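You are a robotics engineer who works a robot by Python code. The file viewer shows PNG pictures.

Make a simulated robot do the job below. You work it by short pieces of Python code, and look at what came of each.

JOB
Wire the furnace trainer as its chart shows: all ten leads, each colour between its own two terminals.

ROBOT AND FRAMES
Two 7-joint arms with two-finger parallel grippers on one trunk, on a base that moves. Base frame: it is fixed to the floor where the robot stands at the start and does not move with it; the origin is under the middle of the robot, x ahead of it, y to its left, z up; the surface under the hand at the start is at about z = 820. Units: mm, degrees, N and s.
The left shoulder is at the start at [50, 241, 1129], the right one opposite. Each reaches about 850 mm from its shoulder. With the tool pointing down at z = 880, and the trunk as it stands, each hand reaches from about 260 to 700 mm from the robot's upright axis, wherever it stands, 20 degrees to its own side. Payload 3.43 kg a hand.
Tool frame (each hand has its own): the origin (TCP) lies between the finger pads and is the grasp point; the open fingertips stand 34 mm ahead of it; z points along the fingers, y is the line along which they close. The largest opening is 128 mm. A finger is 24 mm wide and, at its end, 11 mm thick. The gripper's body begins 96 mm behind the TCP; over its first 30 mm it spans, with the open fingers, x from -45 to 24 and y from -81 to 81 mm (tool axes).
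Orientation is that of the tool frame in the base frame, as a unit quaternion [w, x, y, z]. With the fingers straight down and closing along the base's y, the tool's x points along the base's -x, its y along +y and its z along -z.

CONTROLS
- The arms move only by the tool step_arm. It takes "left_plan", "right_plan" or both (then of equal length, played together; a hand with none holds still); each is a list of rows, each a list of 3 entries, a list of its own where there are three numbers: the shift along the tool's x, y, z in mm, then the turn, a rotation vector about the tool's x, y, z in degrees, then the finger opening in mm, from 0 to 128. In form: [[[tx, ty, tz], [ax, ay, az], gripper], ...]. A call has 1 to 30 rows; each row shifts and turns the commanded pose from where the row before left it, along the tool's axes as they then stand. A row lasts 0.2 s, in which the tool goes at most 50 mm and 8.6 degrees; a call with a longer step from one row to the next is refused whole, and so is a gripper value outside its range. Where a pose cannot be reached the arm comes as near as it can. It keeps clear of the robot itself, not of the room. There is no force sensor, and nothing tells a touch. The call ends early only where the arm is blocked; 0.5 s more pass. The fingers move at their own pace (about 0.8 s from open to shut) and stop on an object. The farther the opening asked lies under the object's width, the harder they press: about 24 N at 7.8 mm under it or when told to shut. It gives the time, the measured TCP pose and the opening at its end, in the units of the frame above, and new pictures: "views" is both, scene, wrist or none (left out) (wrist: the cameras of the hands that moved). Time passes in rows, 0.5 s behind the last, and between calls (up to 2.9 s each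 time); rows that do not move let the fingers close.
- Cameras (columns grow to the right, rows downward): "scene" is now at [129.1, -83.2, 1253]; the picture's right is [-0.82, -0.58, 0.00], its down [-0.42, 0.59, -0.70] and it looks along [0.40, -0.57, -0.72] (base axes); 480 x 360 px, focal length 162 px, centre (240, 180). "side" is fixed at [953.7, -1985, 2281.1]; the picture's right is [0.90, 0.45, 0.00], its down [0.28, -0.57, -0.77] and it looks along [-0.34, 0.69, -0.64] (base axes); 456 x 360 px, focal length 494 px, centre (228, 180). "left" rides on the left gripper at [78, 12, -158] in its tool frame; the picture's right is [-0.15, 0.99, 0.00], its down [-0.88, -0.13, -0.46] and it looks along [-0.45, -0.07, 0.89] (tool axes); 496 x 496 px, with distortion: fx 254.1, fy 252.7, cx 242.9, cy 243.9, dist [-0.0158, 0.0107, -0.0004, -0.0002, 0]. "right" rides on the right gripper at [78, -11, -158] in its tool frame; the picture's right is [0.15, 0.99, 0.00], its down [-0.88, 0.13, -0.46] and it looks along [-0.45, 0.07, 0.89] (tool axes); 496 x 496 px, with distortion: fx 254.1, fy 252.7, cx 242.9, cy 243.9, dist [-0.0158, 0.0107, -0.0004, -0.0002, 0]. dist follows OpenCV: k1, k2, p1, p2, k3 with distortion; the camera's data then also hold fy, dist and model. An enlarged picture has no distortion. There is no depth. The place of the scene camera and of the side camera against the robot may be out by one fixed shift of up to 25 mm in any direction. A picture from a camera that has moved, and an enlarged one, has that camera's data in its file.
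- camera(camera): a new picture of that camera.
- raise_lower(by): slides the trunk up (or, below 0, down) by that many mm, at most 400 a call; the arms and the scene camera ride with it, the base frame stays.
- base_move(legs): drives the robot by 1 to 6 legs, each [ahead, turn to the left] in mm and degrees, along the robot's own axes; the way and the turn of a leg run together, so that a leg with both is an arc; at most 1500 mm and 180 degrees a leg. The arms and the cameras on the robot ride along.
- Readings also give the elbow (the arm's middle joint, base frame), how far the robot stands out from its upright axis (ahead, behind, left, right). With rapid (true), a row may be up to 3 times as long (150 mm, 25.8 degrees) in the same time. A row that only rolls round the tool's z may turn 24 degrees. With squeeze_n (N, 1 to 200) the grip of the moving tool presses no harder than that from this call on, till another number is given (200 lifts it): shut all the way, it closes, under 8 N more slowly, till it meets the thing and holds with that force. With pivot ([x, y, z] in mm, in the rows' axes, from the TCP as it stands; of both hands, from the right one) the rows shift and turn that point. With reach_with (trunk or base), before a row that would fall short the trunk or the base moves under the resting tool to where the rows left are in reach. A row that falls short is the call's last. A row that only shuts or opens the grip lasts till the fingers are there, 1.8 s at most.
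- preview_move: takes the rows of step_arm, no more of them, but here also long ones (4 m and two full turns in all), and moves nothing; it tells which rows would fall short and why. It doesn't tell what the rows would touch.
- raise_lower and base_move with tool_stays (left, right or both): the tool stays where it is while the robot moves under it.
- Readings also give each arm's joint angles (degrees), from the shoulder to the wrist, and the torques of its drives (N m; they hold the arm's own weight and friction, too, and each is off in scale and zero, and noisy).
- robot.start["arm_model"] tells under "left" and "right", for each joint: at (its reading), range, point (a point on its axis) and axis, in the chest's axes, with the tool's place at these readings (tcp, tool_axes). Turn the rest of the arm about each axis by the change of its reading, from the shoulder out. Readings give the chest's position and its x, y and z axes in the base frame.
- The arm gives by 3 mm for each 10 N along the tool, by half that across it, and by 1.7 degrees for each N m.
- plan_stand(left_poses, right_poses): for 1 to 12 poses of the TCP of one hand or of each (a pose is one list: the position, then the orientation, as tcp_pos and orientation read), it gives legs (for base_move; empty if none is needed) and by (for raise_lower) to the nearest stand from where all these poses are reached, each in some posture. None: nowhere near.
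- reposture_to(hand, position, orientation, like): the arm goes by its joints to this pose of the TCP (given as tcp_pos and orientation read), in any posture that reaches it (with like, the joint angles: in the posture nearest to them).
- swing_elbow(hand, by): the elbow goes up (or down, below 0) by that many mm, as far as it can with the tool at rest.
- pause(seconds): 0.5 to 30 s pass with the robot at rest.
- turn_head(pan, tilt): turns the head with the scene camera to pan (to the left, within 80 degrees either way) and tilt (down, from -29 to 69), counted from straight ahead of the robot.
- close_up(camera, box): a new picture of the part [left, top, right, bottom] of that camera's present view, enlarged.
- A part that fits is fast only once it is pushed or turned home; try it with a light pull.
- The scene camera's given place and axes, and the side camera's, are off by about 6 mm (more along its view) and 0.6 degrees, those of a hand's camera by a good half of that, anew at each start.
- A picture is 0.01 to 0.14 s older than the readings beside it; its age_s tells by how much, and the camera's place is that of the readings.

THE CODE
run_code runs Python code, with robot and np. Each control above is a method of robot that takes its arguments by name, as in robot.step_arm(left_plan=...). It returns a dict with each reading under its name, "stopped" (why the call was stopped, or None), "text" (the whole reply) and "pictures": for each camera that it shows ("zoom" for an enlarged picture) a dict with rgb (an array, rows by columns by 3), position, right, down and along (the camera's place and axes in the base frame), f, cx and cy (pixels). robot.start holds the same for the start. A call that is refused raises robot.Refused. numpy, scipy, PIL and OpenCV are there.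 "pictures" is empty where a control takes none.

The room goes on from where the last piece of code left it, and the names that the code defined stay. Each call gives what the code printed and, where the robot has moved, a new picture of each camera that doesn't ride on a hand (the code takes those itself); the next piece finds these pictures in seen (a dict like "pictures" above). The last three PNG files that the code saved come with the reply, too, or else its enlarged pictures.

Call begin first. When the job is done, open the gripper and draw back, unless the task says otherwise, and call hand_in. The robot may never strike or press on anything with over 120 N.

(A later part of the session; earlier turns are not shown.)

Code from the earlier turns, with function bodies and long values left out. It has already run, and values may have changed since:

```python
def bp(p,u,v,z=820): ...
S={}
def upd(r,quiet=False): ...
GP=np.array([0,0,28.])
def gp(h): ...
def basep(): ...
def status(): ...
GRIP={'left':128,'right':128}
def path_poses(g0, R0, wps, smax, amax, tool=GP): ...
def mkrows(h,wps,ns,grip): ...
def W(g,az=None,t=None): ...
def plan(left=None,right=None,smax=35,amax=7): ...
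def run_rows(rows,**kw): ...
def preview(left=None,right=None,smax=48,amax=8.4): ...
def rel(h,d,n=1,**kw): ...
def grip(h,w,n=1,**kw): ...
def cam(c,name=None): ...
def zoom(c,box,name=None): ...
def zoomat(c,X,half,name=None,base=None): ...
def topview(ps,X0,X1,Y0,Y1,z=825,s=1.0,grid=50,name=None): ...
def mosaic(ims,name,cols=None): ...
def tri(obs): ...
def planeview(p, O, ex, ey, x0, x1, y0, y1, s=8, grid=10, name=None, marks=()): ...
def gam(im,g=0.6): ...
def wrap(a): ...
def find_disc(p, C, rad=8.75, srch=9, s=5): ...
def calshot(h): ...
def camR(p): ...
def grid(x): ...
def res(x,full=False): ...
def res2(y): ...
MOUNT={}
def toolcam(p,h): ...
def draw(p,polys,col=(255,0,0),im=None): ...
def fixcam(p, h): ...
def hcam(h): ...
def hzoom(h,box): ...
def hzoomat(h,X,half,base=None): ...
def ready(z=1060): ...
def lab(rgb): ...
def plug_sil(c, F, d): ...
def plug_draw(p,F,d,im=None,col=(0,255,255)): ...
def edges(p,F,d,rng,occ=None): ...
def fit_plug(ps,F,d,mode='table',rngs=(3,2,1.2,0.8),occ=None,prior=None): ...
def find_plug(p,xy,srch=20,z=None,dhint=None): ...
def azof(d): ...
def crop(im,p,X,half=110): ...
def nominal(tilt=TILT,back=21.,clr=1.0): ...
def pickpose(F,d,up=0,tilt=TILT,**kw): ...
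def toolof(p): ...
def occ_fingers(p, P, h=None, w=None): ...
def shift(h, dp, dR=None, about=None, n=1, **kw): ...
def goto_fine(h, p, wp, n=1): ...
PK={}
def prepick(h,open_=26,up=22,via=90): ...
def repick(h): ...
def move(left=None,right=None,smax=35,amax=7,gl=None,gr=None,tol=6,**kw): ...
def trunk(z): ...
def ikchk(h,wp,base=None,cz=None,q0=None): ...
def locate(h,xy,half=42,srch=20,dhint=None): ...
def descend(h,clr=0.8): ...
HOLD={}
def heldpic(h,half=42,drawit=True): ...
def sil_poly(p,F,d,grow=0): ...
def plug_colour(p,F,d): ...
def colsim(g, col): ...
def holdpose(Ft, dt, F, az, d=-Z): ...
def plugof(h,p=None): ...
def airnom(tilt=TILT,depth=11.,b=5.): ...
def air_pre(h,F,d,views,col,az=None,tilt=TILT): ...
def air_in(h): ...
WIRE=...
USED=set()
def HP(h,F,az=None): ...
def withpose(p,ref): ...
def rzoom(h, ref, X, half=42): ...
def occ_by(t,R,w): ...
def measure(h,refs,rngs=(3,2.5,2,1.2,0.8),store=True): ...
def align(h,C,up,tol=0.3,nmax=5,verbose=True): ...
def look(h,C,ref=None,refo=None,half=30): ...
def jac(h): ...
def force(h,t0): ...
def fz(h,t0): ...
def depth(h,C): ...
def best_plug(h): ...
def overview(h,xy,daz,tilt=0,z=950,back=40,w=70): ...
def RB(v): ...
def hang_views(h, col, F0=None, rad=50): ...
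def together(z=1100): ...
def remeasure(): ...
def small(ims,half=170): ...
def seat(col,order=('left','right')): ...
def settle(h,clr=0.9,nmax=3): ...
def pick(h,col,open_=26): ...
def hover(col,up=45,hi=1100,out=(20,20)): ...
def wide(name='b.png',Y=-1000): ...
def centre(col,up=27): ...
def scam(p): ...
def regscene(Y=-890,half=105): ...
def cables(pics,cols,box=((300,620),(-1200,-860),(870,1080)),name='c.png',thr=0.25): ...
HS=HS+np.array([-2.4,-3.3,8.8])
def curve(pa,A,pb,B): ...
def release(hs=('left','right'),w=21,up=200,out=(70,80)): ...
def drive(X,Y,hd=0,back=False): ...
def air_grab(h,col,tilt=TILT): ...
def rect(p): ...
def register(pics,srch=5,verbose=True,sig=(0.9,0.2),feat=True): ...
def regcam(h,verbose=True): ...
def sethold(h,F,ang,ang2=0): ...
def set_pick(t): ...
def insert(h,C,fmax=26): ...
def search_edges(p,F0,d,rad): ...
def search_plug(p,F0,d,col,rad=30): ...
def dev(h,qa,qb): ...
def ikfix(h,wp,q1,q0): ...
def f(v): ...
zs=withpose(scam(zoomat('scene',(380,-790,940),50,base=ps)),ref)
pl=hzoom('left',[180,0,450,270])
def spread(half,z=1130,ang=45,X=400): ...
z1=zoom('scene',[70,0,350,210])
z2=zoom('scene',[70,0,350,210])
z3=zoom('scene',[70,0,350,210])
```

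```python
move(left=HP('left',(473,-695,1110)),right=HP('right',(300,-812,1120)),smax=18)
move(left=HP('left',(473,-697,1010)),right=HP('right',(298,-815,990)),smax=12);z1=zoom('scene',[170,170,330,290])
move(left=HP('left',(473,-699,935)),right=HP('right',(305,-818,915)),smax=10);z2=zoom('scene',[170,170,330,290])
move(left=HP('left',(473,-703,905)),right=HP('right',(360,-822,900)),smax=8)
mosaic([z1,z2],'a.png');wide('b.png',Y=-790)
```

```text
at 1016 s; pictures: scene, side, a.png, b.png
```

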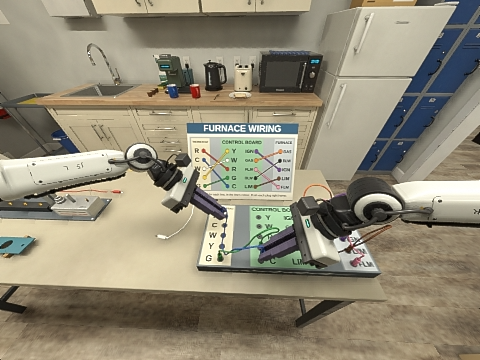

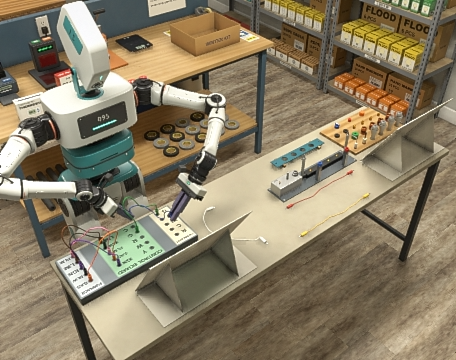

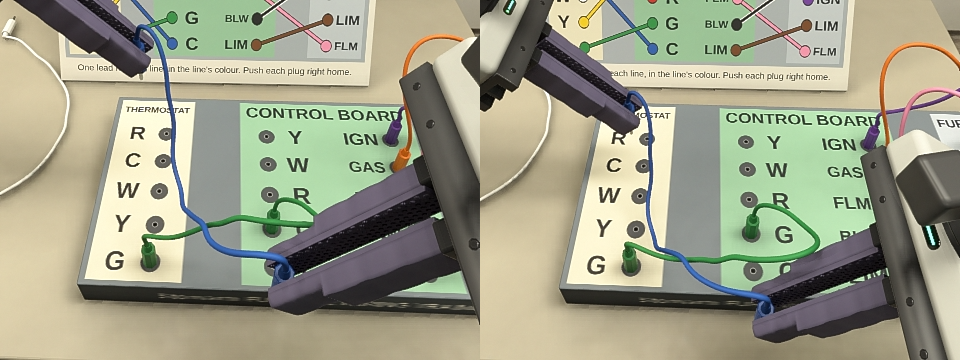

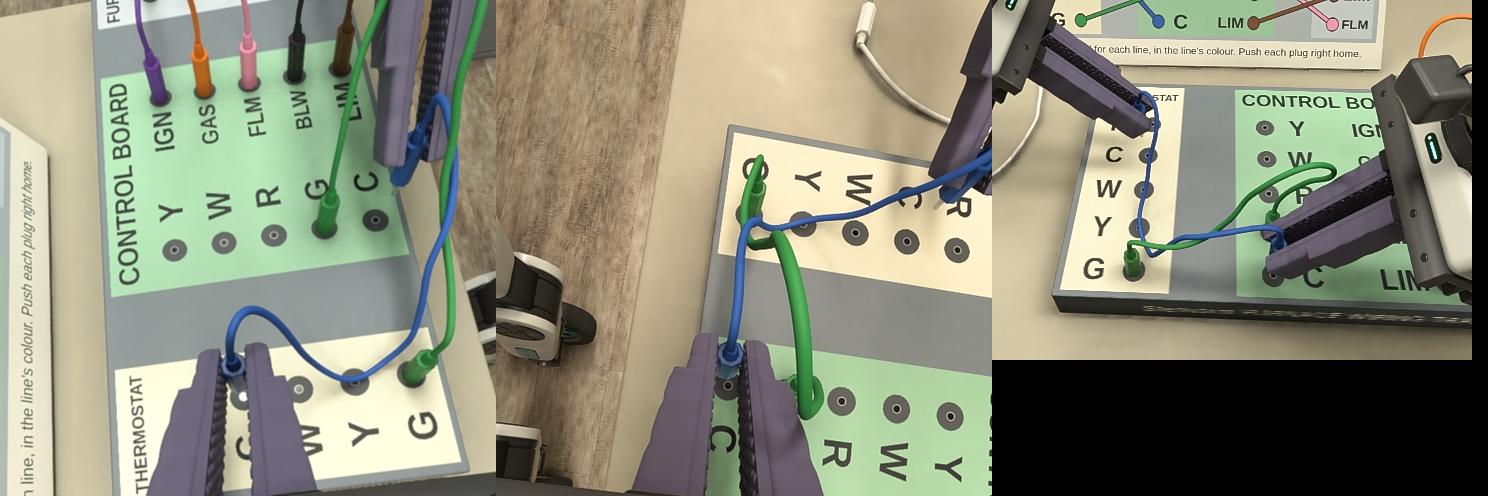

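```python
old=dict(HOLD)
i0=centre('blue');mosaic(small(i0),'b.png')
assert max(PK['leftdt'],PK['rightdt'])<1.2
ok,ims=seat('blue',order=('right','left'));mosaic(ims,'a.png')
```

```text
left in hand [-11.2    0.12  40.13] angle [41.66 -0.17] change [-0.04  0.01 -0.36] fit 0.94
   tip change [-0.35  0.36  0.18]
right in hand [-7.78 -0.29 44.46] angle [36.47  0.04] change [0.03 0.15 0.45] fit 0.84
   tip change [ 0.28  0.17 -0.35]
right n15 start [-0.43  0.15 17.15] in [-0.13 -0.21 11.43] f1 5.70/6N 0.75/6N 0.39/10N 0.11/13N -0.09/17N pull 0.00/0N press [-0.04  0.8  -0.13]/9N True
left n68 start [ 0.51  0.49 17.37] in [ 0.35  0.21 10.  ] f5 5.62/7N 1.57/10N 0.34/13N 0.34/20N pull 0.33/-5N press [0.36 0.15 0.33]/10N True
  right front face rel. socket [-0.07  0.77 -0.13] lean [0.1  0.68] grip 11.2
  left front face rel. socket [0.35 0.13 0.34] lean [ 0.15 -0.12] grip 11.2
at 1035 s; pictures: scene, side, b.png, a.png
```

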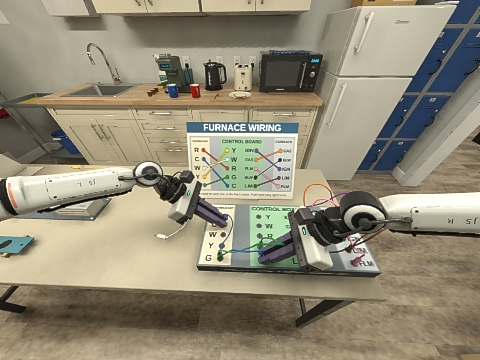

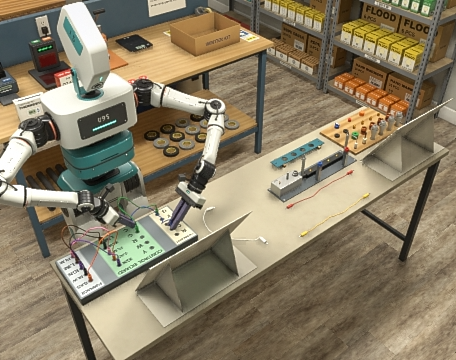

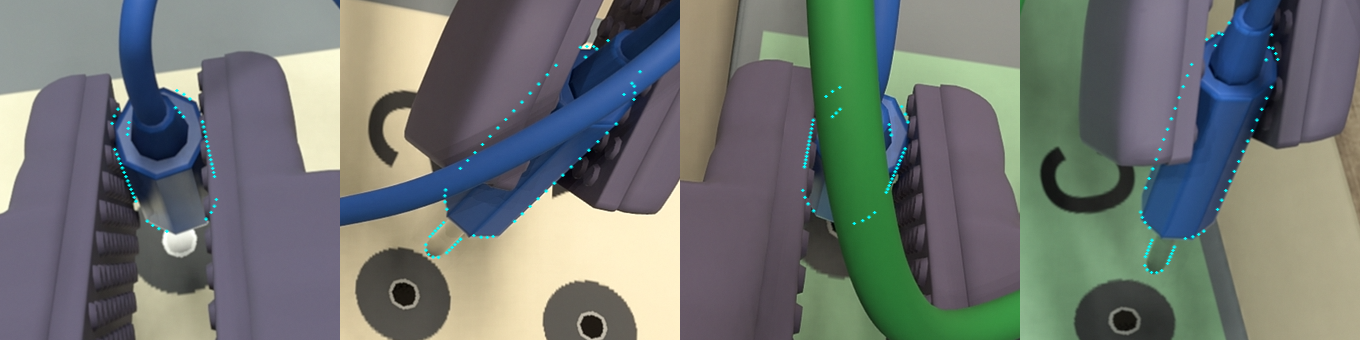

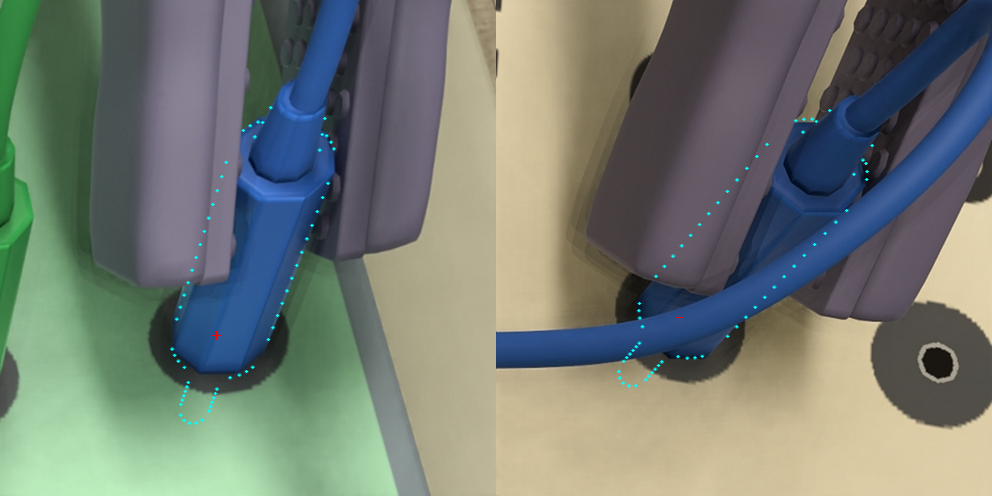

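```python
GRIP['left']=GRIP['right']=21;run_rows({h:[[[0,0,0],[0,0,0],21.]] for h in('left','right')})
gl,gr=gp('left'),gp('right')
move(left=[W(gl+[0,28,10]),W(gl+[0,60,45]),W(gl+[0,70,100]),W((440,-630,1010),-90,35)],right=[W(gr+[0,-28,12]),W(gr+[-35,-52,45]),W(gr+[-45,-62,120]),W((330,-890,1090))],smax=15)
USED.update(WIRE['blue'])
move(right=W((440,-850,1090),90,30));upd(robot.pause(seconds=1))
pl=regcam('left');pl=withpose(zoom('left',[130,60,350,280]),pl);pr=regcam('right');pr=withpose(zoom('right',[130,60,350,280]),pr)
ref,ps=regscene();zs=withpose(scam(zoomat('scene',(420,-770,900),42,base=ps)),ref);mosaic([pl,pr,zs],'a.png')
```

```text
reg left n 78 corr [-1.14 -0.55  0.64 -0.1   0.03 -0.03] rms 0.04
 reg right n 46 corr [-0.95  0.16 -0.29  0.06  0.01  0.12] rms 0.03
 reg None n 5 corr [-1.23  0.08 -0.74  0.3   0.2   0.57] rms 0.02
at 1043 s; pictures: scene, side, a.png
```

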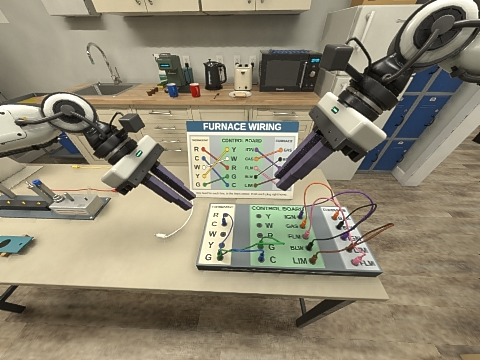

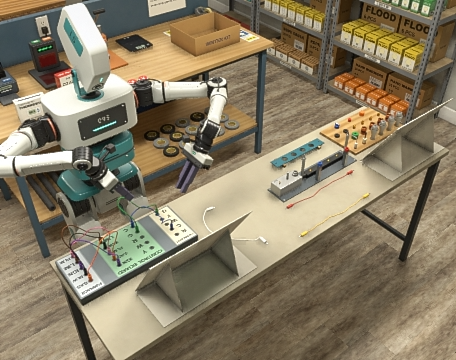

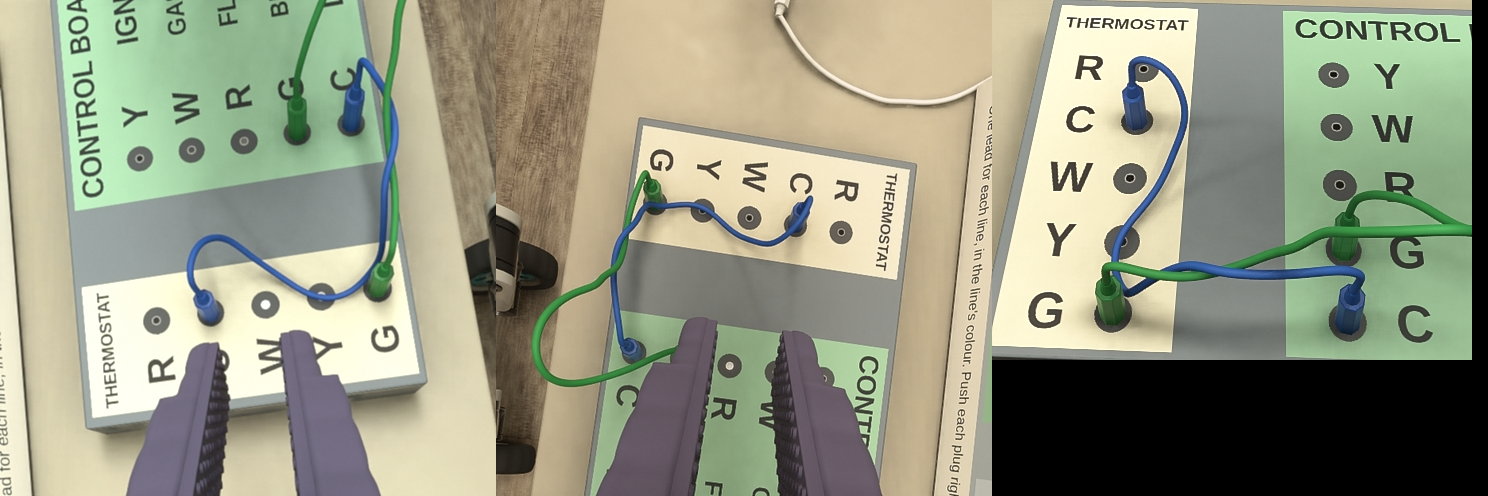

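```python
curve(pl,[(215,238),(250,255),(290,282),(325,297),(360,285),(380,255)],zs,[(141,75),(150,60),(175,72),(192,105),(185,150),(160,200),(130,240),(122,265),(135,292),(160,280),(200,265)])
move(left=[W((408,-665,960),-90,5),W((408,-672,885),-90,5)],gl=0,smax=20)
for i in range(3):
    ref=regcam('left',False);t,R=toolof(ref);low=min((t+R@np.array([s*12,0,34.]))[2] for s in(1,-1));g=t+R@GP;print(g,low,ref['nreg'])
    if abs(low-861.1)<0.45: break
    shift('left',[408-g[0],0,861.1-low+(1.0 if i==0 else 0)],n=2)
shift('left',[0,-62,0],n=10)
ref=regcam('left',False);t,R=toolof(ref);print(t+R@GP)
shift('left',[0,25,6],n=3);move(left=W((430,-640,1000),-90,30))
pl=regcam('left');pl=withpose(zoom('left',[130,60,350,280]),pl)
zs=zoomat('scene',(420,-770,880),42);mosaic([pl,zs],'a.png')
```

```text
(215, 238) [[456.0, -718.0, 941.0], [459.0, -734.0, 907.0], [459.0, -737.0, 899.0]]
(250, 255) [[441.0, -733.0, 879.0]]
(290, 282) [[419.0, -719.0, 863.0]]
(325, 297) []
(360, 285) []
(380, 255) [[368.0, -711.0, 903.0], [365.0, -718.0, 886.0]]
[ 406.96 -670.64  887.18] 880.1350147043569 17
[ 406.84 -671.61  867.05] 860.0118783294453 14
[ 408.12 -671.68  868.6 ] 861.5457328705245 15
[ 408.55 -735.25  869.73]
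 reg left n 78 corr [ 0.55 -0.67  0.43 -0.11  0.02  0.06] rms 0.03
at 1052 s; pictures: scene, side, a.png
```

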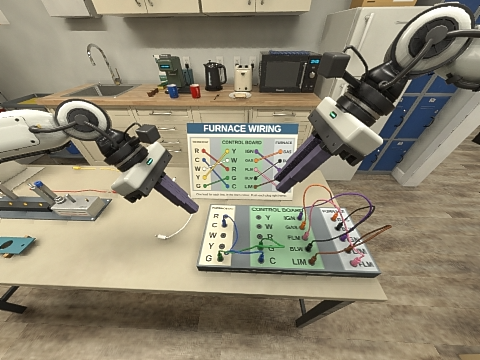

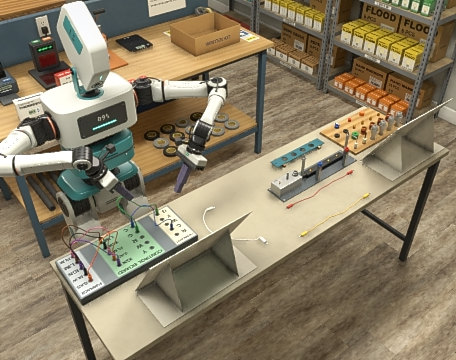

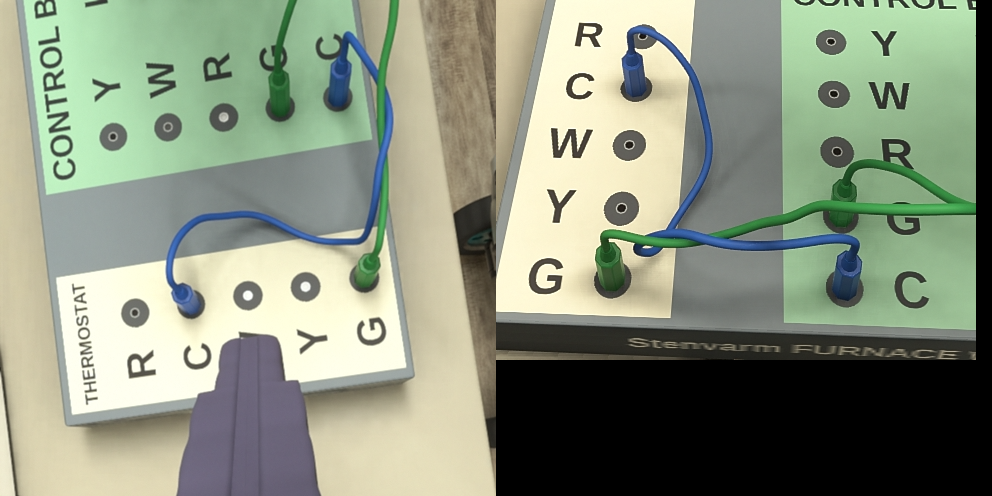

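```python
for nm,xy,b,t in(('yellow',(797,105),(95,-330,-25),45),('yellow',(797,105),(95,-380,-25),45),('red',(645,185),(60,-150,-10),32),('red',(645,185),(80,-200,-20),32)):
    q=[100,40,-110,90,-90,70,-30]
    for wp in[W((xy[0]-60,xy[1]-100,1020),-90,-25),W((xy[0]-10,xy[1]-30,950),-90,-30),W((*xy,834),-90,-t)]:
        q,e,el=ikchk('left',wp,b,1150,q);print(nm,b,q.round(0),round(e,1),el.round(0))
ready(1140);drive(0,-300,-25);print(S['stands out'])
pl=hcam('left');pr=hcam('right');mosaic([pl,pr,zoom('side',[90,60,280,210])],'a.png')
```

```text
yellow (95, -330, -25) [ 130.   60. -131.   75.  -92.  104.  -59.] 0.0 [ 477.   45. 1249.]
yellow (95, -330, -25) [ 114.   58. -127.   59.  -99.   94.  -69.] 0.0 [ 501.   29. 1210.]
yellow (95, -330, -25) [  91.   50. -127.   49. -107.   83.  -60.] 0.0 [ 530.  -16. 1143.]
yellow (95, -380, -25) [ 132.   65. -130.   74.  -97.  105.  -66.] 0.0 [ 464.   17. 1236.]
yellow (95, -380, -25) [ 114.   62. -127.   55. -101.   91.  -75.] 0.0 [ 492.   -6. 1204.]
yellow (95, -380, -25) [  90.   53. -127.   45. -107.   79.  -65.] 0.0 [ 523.  -49. 1139.]
red (60, -150, -10) [ 130.   33. -129.   90.  -72.   98.  -38.] 0.0 [ 389.  196. 1311.]
red (60, -150, -10) [ 116.   37. -127.   82.  -87.   96.  -44.] 0.0 [ 413.  211. 1253.]
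red (60, -150, -10) [ 101.   38. -127.   77.  -96.   86.  -42.] 0.0 [ 430.  211. 1187.]
red (80, -200, -20) [ 141.   60. -133.  108.  -81.  107.  -34.] 0.0 [ 408.  216. 1270.]
red (80, -200, -20) [ 126.   66. -130.   99.  -98.  103.  -44.] 0.0 [ 419.  228. 1221.]
red (80, -200, -20) [ 105.   66. -127.   94. -107.   90.  -41.] 0.0 [ 433.  224. 1175.]
base [  -3.56 -298.8   -24.5 ]
[451.0, 280.0, 538.0, 542.0]
at 1065 s; pictures: scene, side, a.png
```

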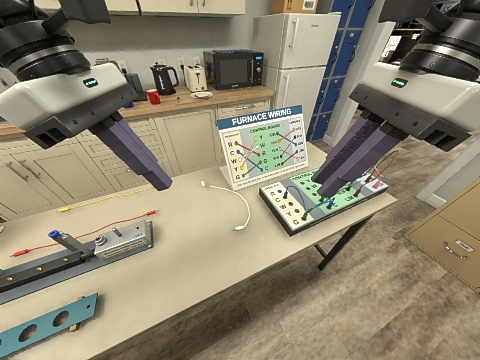

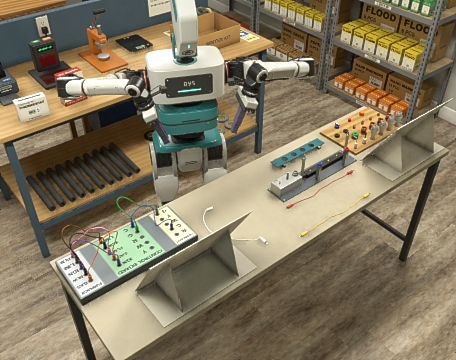

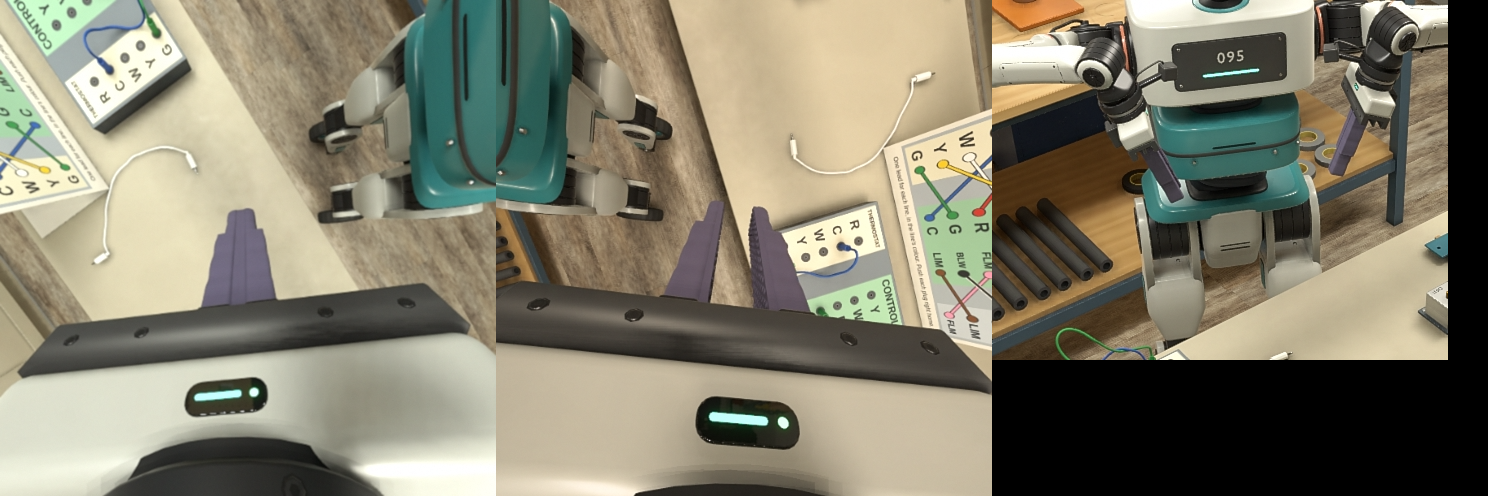

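```python
sz=zoom('side',[90,60,280,210]);sz=dict(sz,position=sz['position']+HS)
X,e=tri([(pl,(422,196)),(sz,(303,196))]);print('skirt corner',X,e)
print('tangent rays at bench height',[bp(pl,*uv,z=z).round(0) for uv in((412,170),(424,200),(460,213)) for z in(780,850)])
m=max(bp(pl,*uv,z=870)[0] for uv in((412,170),(424,200),(460,213)));print(m)
if m+100<298-60:
    upd(robot.base_move(legs=[[105,0]]))
trunk(1160);print(basep())
wps=[W((620,-250,1060),-100,-5),W((735,-20,1010),-90,-25),W((787,70,950),-90,-30)]
r=preview(left=wps+[W((797,100,834),-90,-45)])
```

```text
skirt corner [ 114.37 -200.84  859.55] [2.14 2.14]
tangent rays at bench height [array([  63., -236.,  780.]), array([ 103., -249.,  850.]), array([  72., -167.,  780.]), array([ 111., -188.,  850.]), array([  23., -102.,  780.]), array([  68., -131.,  850.])]
122.29351527420437
[  89.5  -338.16  -24.9 ]
every row is in reach
at 1068 s; pictures: scene, side, 1782_zoom.png
```

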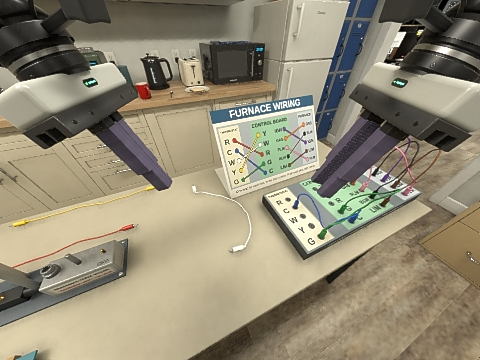

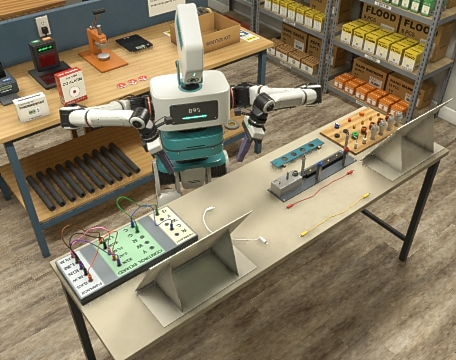

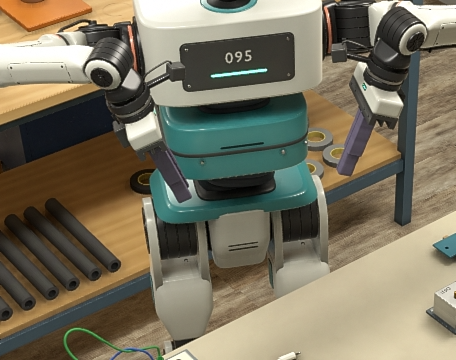

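```python
move(left=wps,gl=70)
i1=locate('left',(797,105),srch=25);F,d=PK['left'];r=preview(left=[pickpose(F,d,90),pickpose(F,d,0)])
assert 'every row' in r['text']
ims=pick('left','yellow');mosaic(small([i1]+ims),'a.png');status()
```

```text
left plug [800.74 108.51 825.6 ] az 89.4 fit 0.99
every row is in reach
left refit: along -0.67 across 0.54 daz -0.04 fit 0.98
left plug estimate [800.23 108.37 825.33]
corner z 820.9297629180414 plug in tool [-5.12  0.62 44.69] nominal [-6.93  0.   46.14]
  plug in tool [-5.73 -0.23 44.07] move needed [ 0.21 -2.31  0.73] corner z 820.9 fit 0.96
  plug in tool [-7.62  0.25 46.61] move needed [-0.24  0.82  0.26] corner z 820.8 fit 0.92
width 11.6
left gp [799.92  90.17 833.84] az/tilt/roll [-90.32 -44.53   0.04] grip 11.6 q [  87.   48. -122.   44. -108.   83.  -62.] elb [ 532.  -36. 1138.]
right gp [ 379.   -632.55 1067.94] az/tilt/roll [65.03 20.33  0.05] grip 21.3 q [120.  54. -96. 114. -57.  82. -29.] elb [  93. -876. 1258.]
base [  89.63 -338.21  -24.9 ] chest z 1159.7 t 1076.9
at 1077 s; pictures: scene, side, a.png
```

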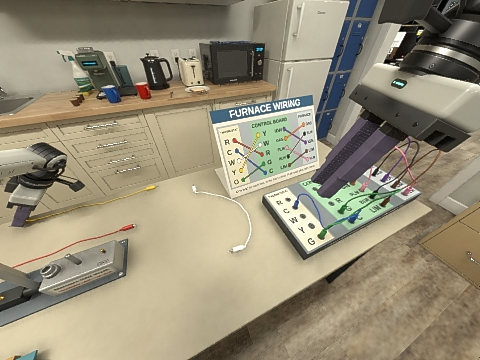

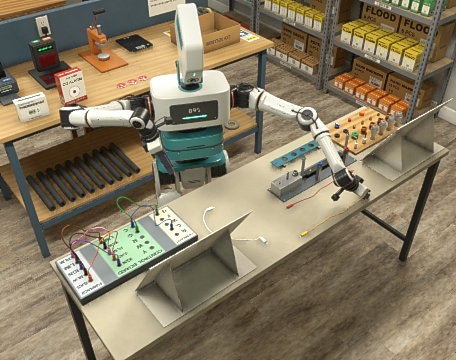

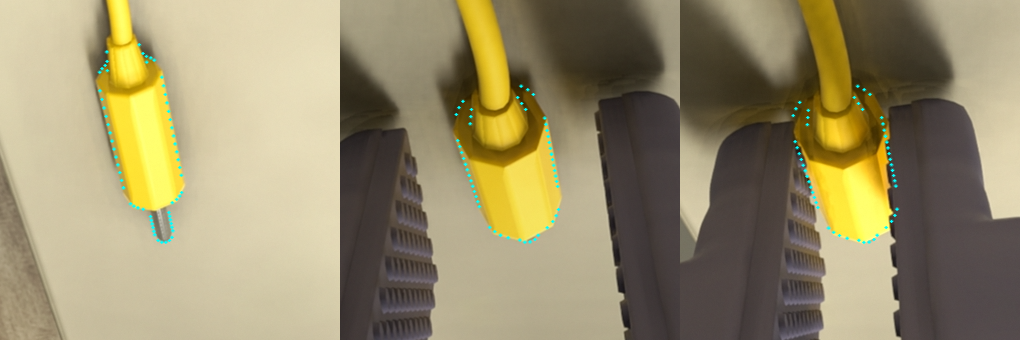

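```python
g=gp('left')
move(left=[W(g+[-3,0,35],-90,-45),W((770,40,930),-90,-35),W((725,-100,1010),-95,-10),W((680,-240,1070),-102,15)],smax=18);print(np.array(S['left_joint angles']))
trunk(1222)
wps=[W((600,-340,1230),-110,38),W(RB((420,70,1300)),-115,45)]
r=preview(left=wps);assert 'every row' in r['text']
move(left=wps,smax=16)
upd(robot.base_move(legs=[[-90,0],[0,10]]));print(basep())
upd(robot.pause(seconds=5))
ims=hang_views('right','yellow');mosaic(ims,'a.png');status()
```

```text
[116.5  60.  -97.3  82.  -66.8  98.3 -51.5]
every row is in reach
[  11.12 -303.76  -15.2 ]
scores 0.40630588 0.4095161 miss [0.79 0.79] F [ 425.73 -410.99  989.68] d [-0.01  0.02 -1.  ] fit 0.89 off [13.47 -9.4   5.82]
left gp [ 428.2  -343.01 1297.44] az/tilt/roll [-105.36   44.82    0.  ] grip 11.5 q [121.  47. -83.  92. -40.  80. -34.] elb [ 358.   70. 1338.]
right gp [ 339.49 -459.38 1024.65] az/tilt/roll [74.85 54.78 -0.02] grip 60.5 q [ 88.  68. -97. 125. -54.  41. -53.] elb [  49. -855. 1211.]
base [  11.12 -303.76  -15.2 ] chest z 1221.0 t 1103.8
at 1104 s; pictures: scene, side, a.png
```

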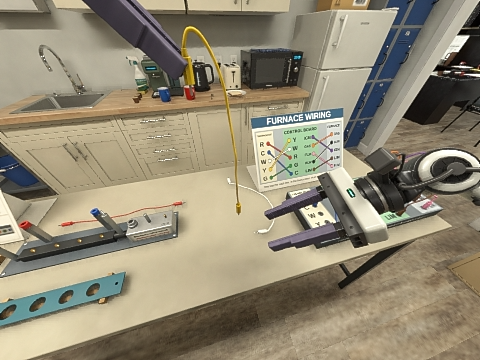

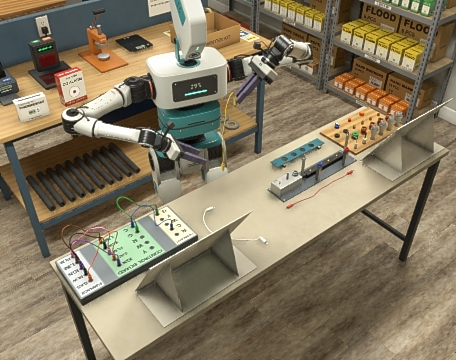

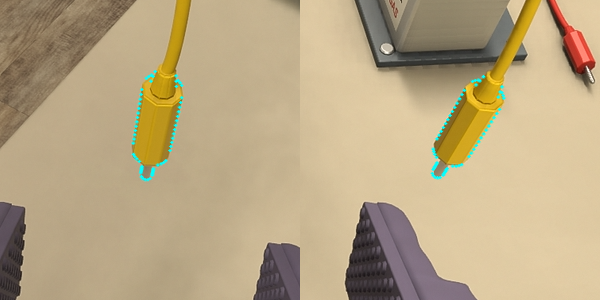

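```python
i0=air_grab('right','yellow',tilt=55.);together(1110);drive(15,-775,0)
ims=hover('yellow',up=50,out=(12,0));mosaic(small(ims),'a.png');wide('b.png',Y=-800);status()
```

```text
right air plug [ 426.25 -411.06  989.99] was [ 425.73 -410.99  989.68] miss [0.31 0.32 0.19] score 0.47 0.97
width 11.1
base [  17.12 -765.04   -0.5 ]
 reg left n 47 corr [-0.19 -0.79  0.62 -0.1   0.04 -0.09] rms 0.04
 reg right n 27 corr [-0.74 -0.81  0.32 -0.09 -0.01  0.1 ] rms 0.04
left in hand [-7.74  0.05 46.27] angle [45.62 -1.11] change [-0.05  0.32  0.16] fit 0.92
right in hand [-8.58 -0.11 43.21] angle [34.87  0.12] change [-0.11  0.42 -0.58] fit 0.86
left gp [ 401.55 -685.84  928.91] az/tilt/roll [-89.76  45.31  -0.07] grip 11.5 q [  84.   61. -104.  117.  -65.   39.  -53.] elb [ 231. -266. 1200.]
right gp [ 511.68 -821.56  928.82] az/tilt/roll [89.8  34.86  0.06] grip 11.1 q [  90.   39. -103.   92.  -64.   51.  -50.] elb [  313. -1190.  1218.]
base [  17.17 -764.91   -0.5 ] chest z 1220.8 t 1125.9
at 1126 s; pictures: scene, side, a.png, b.png
```

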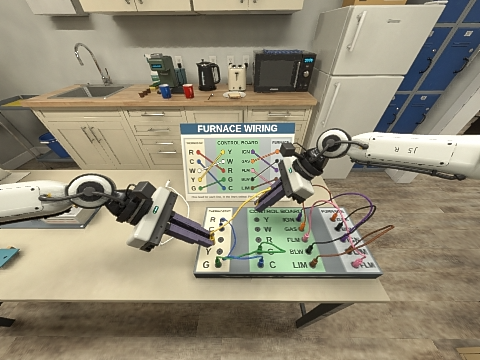

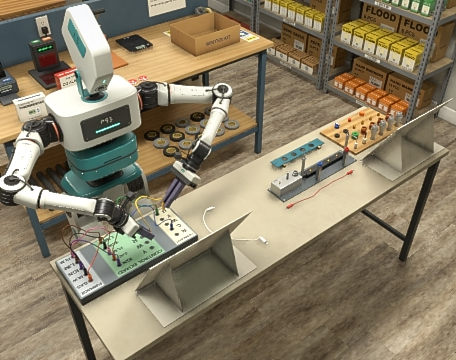

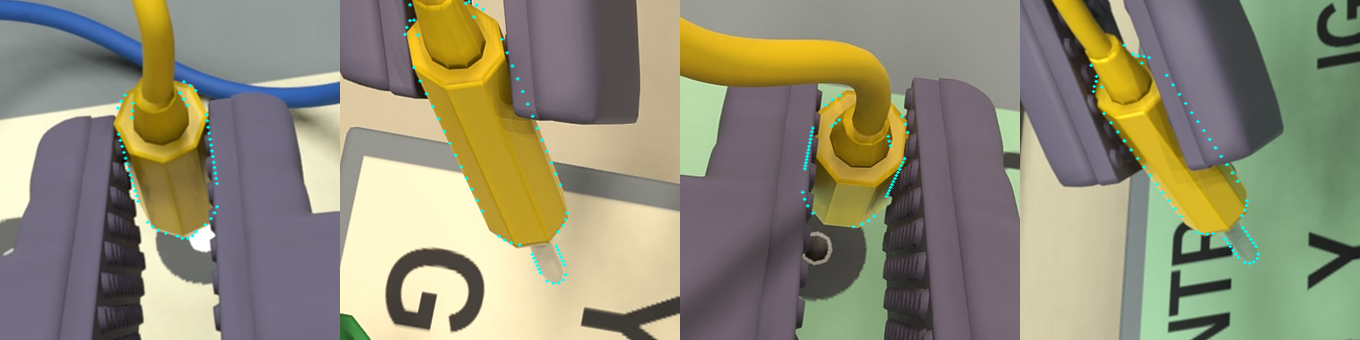

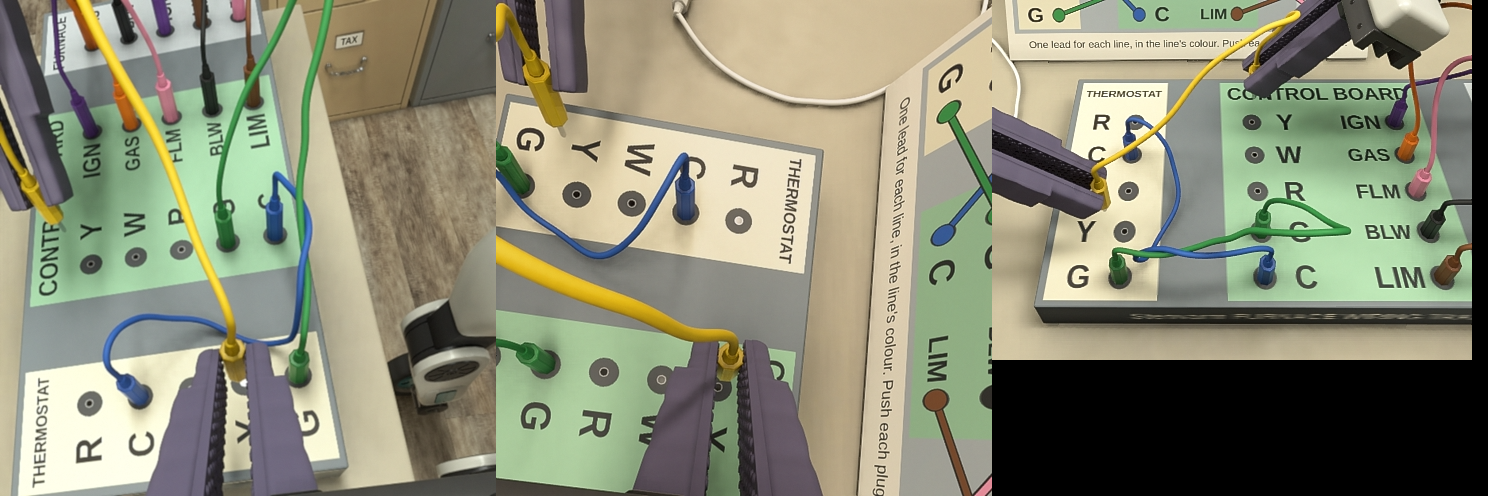

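```python
i0=centre('yellow')
assert max(PK['leftdt'],PK['rightdt'])<1.2
ok,ims=seat('yellow');mosaic(ims,'a.png')
```

```text
left in hand [-7.74  0.17 46.13] angle [45.81 -0.94] change [-0.12  0.1   0.09] fit 0.91
   tip change [-0.04  0.16 -0.17]
right in hand [-8.62 -0.04 43.2 ] angle [35.06  0.08] change [ 0.08 -0.03 -0.02] fit 0.86
   tip change [-0.07  0.07 -0.03]
left n39 start [ 0.25  0.38 17.68] in [ 0.25  0.28 10.57] f3 6.03/11N 4.30/17N 0.44/15N 0.40/22N pull 0.44/-5N press [0.15 0.21 0.42]/7N True
right n26 start [ 0.06 -0.4  17.31] in [ 0.11  0.12 10.02] f3 5.18/7N 1.61/7N -0.22/9N -0.21/13N pull -0.24/-0N press [ 0.26  0.05 -0.23]/9N True
  left front face rel. socket [0.02 0.2  0.37] lean [ 0.03 -0.1 ] grip 11.5
  right front face rel. socket [ 0.24  0.07 -0.24] lean [0.08 0.18] grip 11.1
at 1143 s; pictures: scene, side, a.png
```

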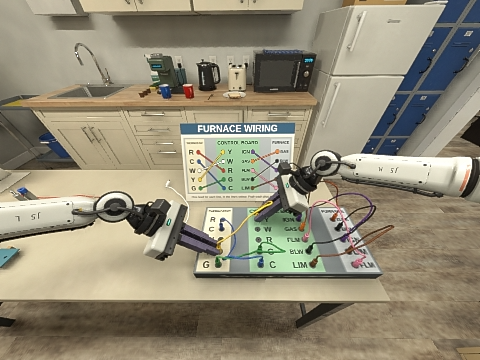

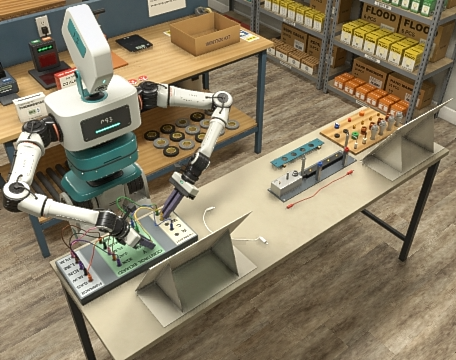

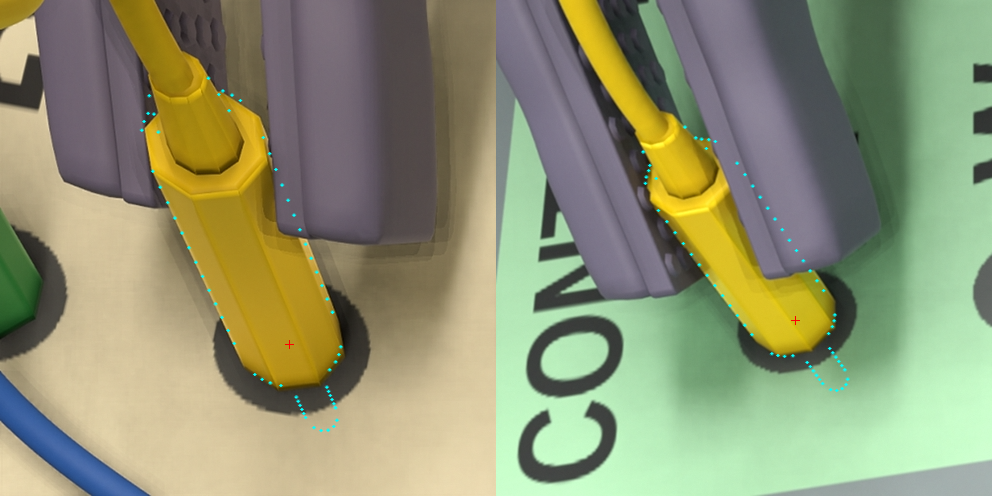

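```python
release(out=(70,50));USED.update(WIRE['yellow']);upd(robot.pause(seconds=1));wide('b.png',Y=-840)
ready(1140);drive(0,-140,-10);upd(robot.base_move(legs=[[55,0]]));trunk(1170);print(basep())
set_pick(32.)
wps=[W((560,0,1070),-95,-5),W((645,140,1000),-90,-22)]
r=preview(left=wps+[W((645,180,900),-90,-32),W((645,180,834),-90,-32)]);assert 'every row' in r['text']
move(left=wps,gl=50)
i1=locate('left',(645,185),srch=20);F,d=PK['left']
g,R=pickpose(F,d,0);t=g-R@GP;print('camera at',t+R@MOUNT['left'][0],'body corners',[(t+R@np.array(c)).round(0) for c in[(24,81,-96),(24,-81,-96),(-45,81,-96),(-45,-81,-96)]])
mosaic([hcam('left'),i1],'a.png')
```

```text
base [  -0.44 -152.14   -9.8 ]
[  56.1  -158.88  -10.  ]
every row is in reach
left plug [647.4  179.76 825.6 ] az 88.9 fit 0.93
camera at [630.79  -8.54 953.69] body corners [array([564.,  77., 925.]), array([726.,  74., 925.]), array([566., 135., 961.]), array([727., 132., 961.])]
at 1168 s; pictures: scene, side, b.png, a.png
```

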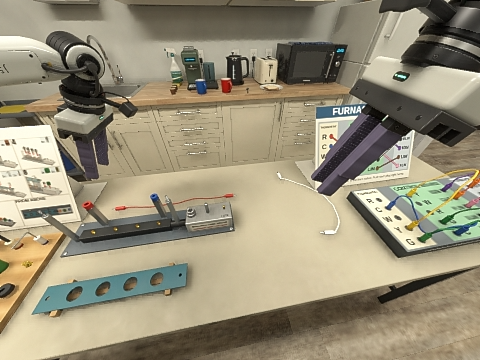

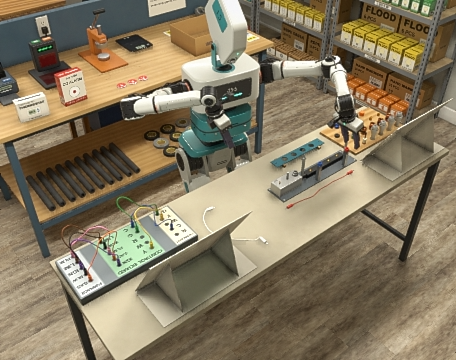

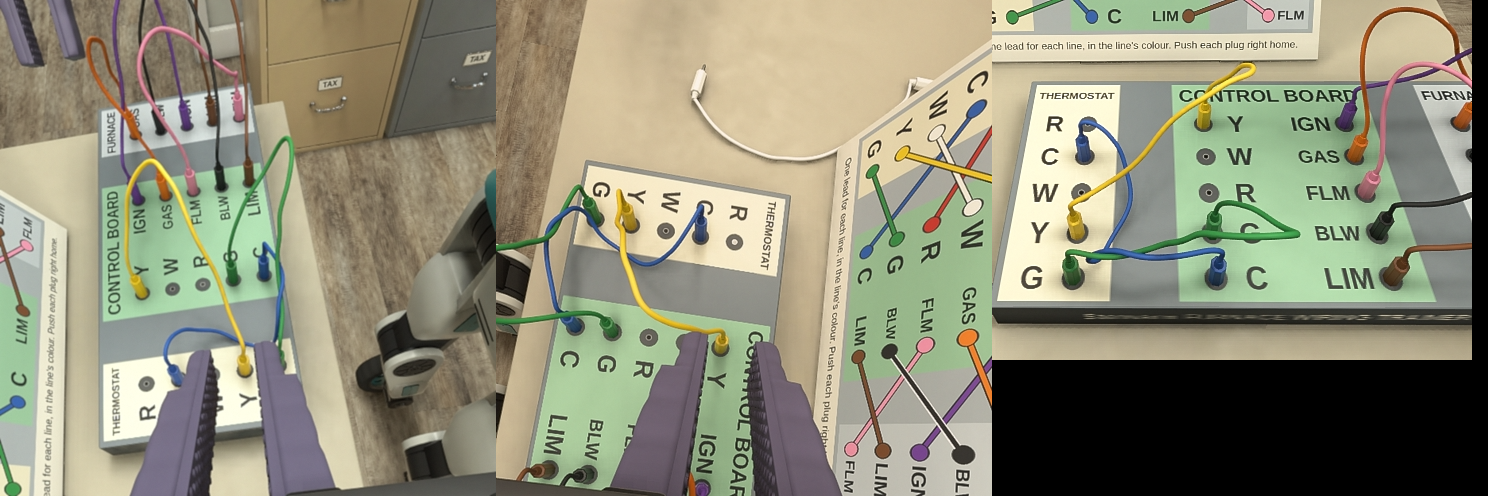

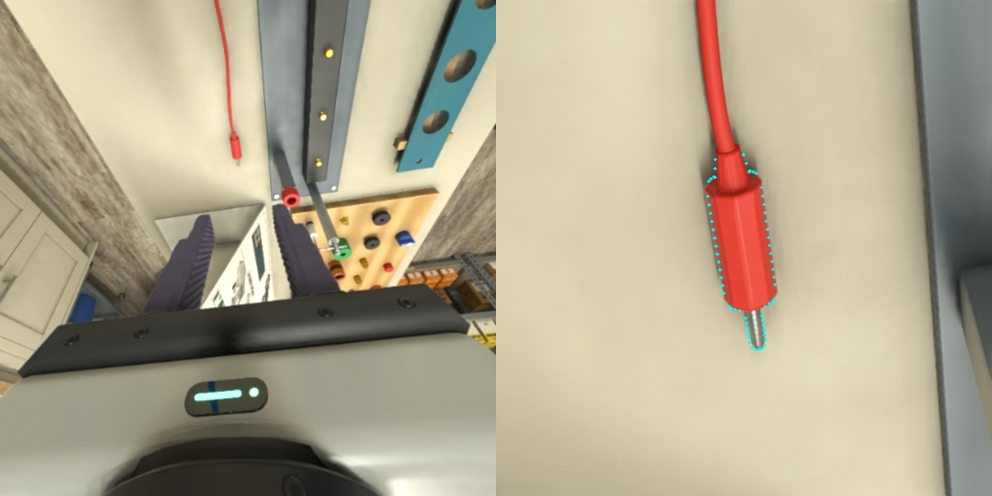

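```python
ims=pick('left','red');mosaic(small(ims)+[zoomat('scene',(600,80,900),50)],'a.png');status()
```

```text
left refit: along -0.86 across -0.2 daz 0.29 fit 0.98
left plug estimate [647.63 179.47 825.15]
corner z 820.1167762102448 plug in tool [-12.68  -1.43  43.45] nominal [-12.04   0.    43.36]
  plug in tool [-13.13  -0.86  42.74] move needed [0.87 0.57 1.21] corner z 820.1 fit 0.98
width 11.7
left gp [645.99 161.38 833.33] az/tilt/roll [-90.99 -31.9   -0.23] grip 11.7 q [  92.   38. -116.   74. -104.   90.  -42.] elb [ 428.  199. 1170.]
right gp [ 406.29 -362.8  1086.15] az/tilt/roll [80.02 19.78 -0.09] grip 21.1 q [120.  53. -95. 113. -56.  83. -28.] elb [ 198. -669. 1271.]
base [  56.1  -158.88  -10.  ] chest z 1170.3 t 1171.6
at 1172 s; pictures: scene, side, a.png
```

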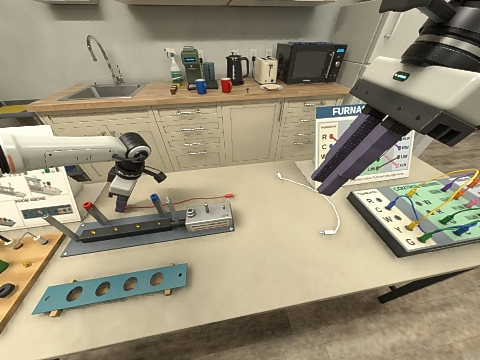

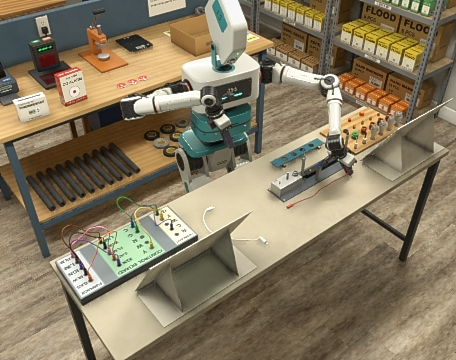

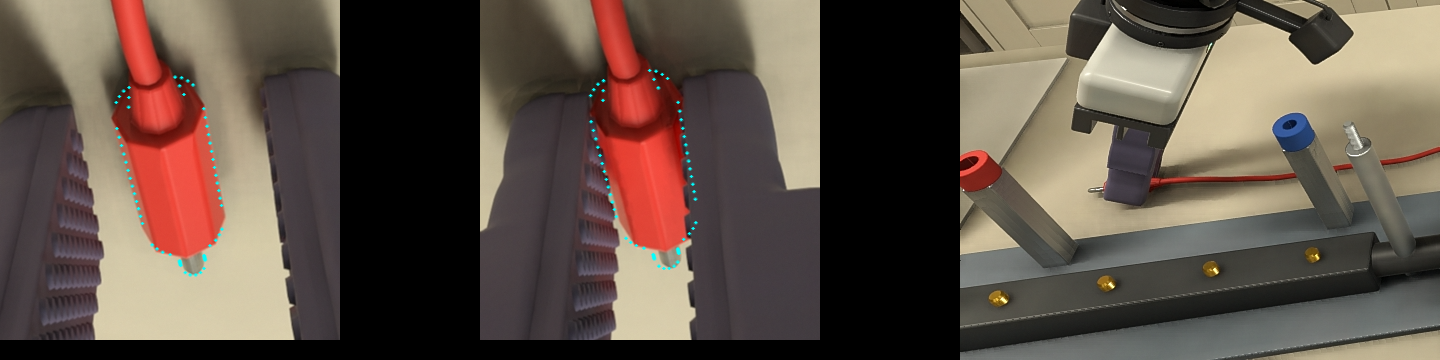

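```python
g=gp('left')
move(right=W(RB((340,-260,1100)),80,30))
move(left=[W(g+[3,0,40],-91,-32),W((665,130,960),-91,-28),W((670,0,1050),-95,0),W((665,-120,1120),-100,25)],smax=18);print(np.array(S['left_joint angles']))
trunk(1222)
wps=[W((640,-200,1290),-105,52),W((540,-230,1305),-103,58),W(RB((420,30,1305)),-100,58)]
r=preview(left=wps);assert 'every row' in r['text']
move(left=wps,smax=16)
upd(robot.base_move(legs=[[-50,0],[0,-8]]));print(basep())
upd(robot.pause(seconds=5))
ims=hang_views('right','red');mosaic(ims,'a.png');status()
```

```text
[106.3  24.  -83.   46.  -65.2  99.  -61.3]
every row is in reach
[   7.28 -149.31  -17.9 ]
scores 0.83393717 0.75122136 miss [0.25 0.25] F [ 404.01 -305.5   994.1 ] d [ 0.02  0.01 -1.  ] fit 0.91 off [4.97 4.4  3.9 ]
left gp [ 417.01 -254.13 1304.13] az/tilt/roll [-107.86   58.15   -0.1 ] grip 11.7 q [103.  47. -66.  98. -45.  70. -30.] elb [ 399.  201. 1284.]
right gp [ 323.11 -363.31 1031.91] az/tilt/roll [72.35 54.91 -0.11] grip 60.1 q [ 91.  74. -99. 122. -47.  47. -63.] elb [  -8. -708. 1222.]
base [   7.28 -149.31  -17.9 ] chest z 1224.0 t 1199.9
at 1200 s; pictures: scene, side, a.png
```

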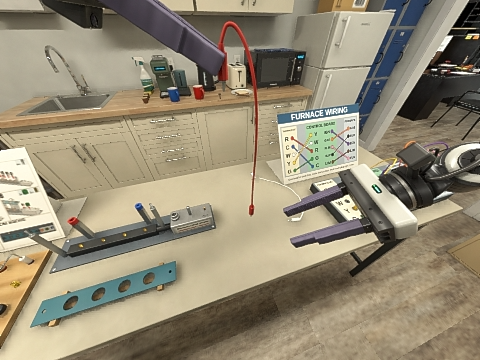

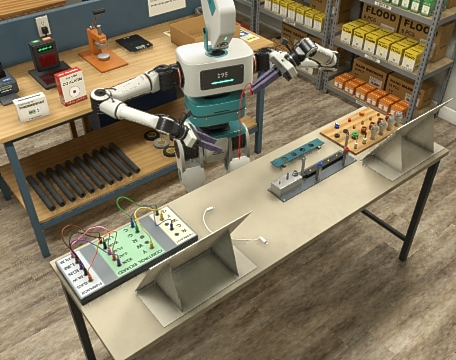

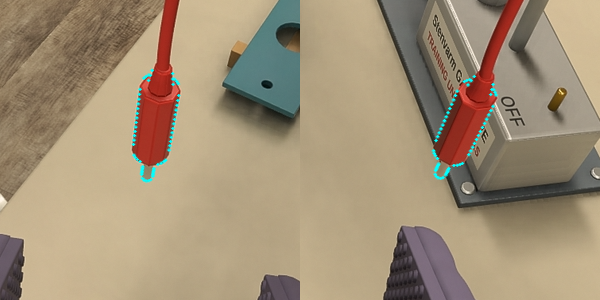

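```python
i0=air_grab('right','red',tilt=55.);together(1110);drive(15,-775,0)
move(left=HP('left',(490,-670,1060)),right=HP('right',(425,-830,1075)),smax=22)
upd(robot.pause(seconds=1))
ims=remeasure();mosaic(small(ims),'a.png')
ref,ps=regscene();zs=withpose(scam(zoomat('scene',(440,-790,940),50,base=ps)),ref)
pl=hzoom('left',[140,60,380,300]);pr=hzoom('right',[130,90,370,330]);mosaic([pl,pr,zs],'b.png')
```

```text
right air plug [ 404.53 -306.9   994.62] was [ 404.01 -305.5   994.1 ] miss [0.66 0.07 0.67] score 0.75 0.95
width 11.8
base [  10.76 -767.01   -0.2 ]
 reg left n 52 corr [-0.46 -0.64  0.48 -0.07 -0.04 -0.07] rms 0.05
 reg right n 34 corr [-0.13 -1.52 -0.55 -0.06 -0.07  0.04] rms 0.02
left in hand [-13.     0.57  42.19] angle [58.44  0.81] change [-0.57  0.39  0.4 ] fit 0.79
right in hand [-8.88  0.01 43.24] angle [35.55  0.45] change [ 0.01  0.19 -0.78] fit 0.92
 reg None n 4 corr [-0.42  0.56  0.04  0.28  0.3   0.51] rms 0.02
at 1220 s; pictures: scene, side, a.png, b.png
```

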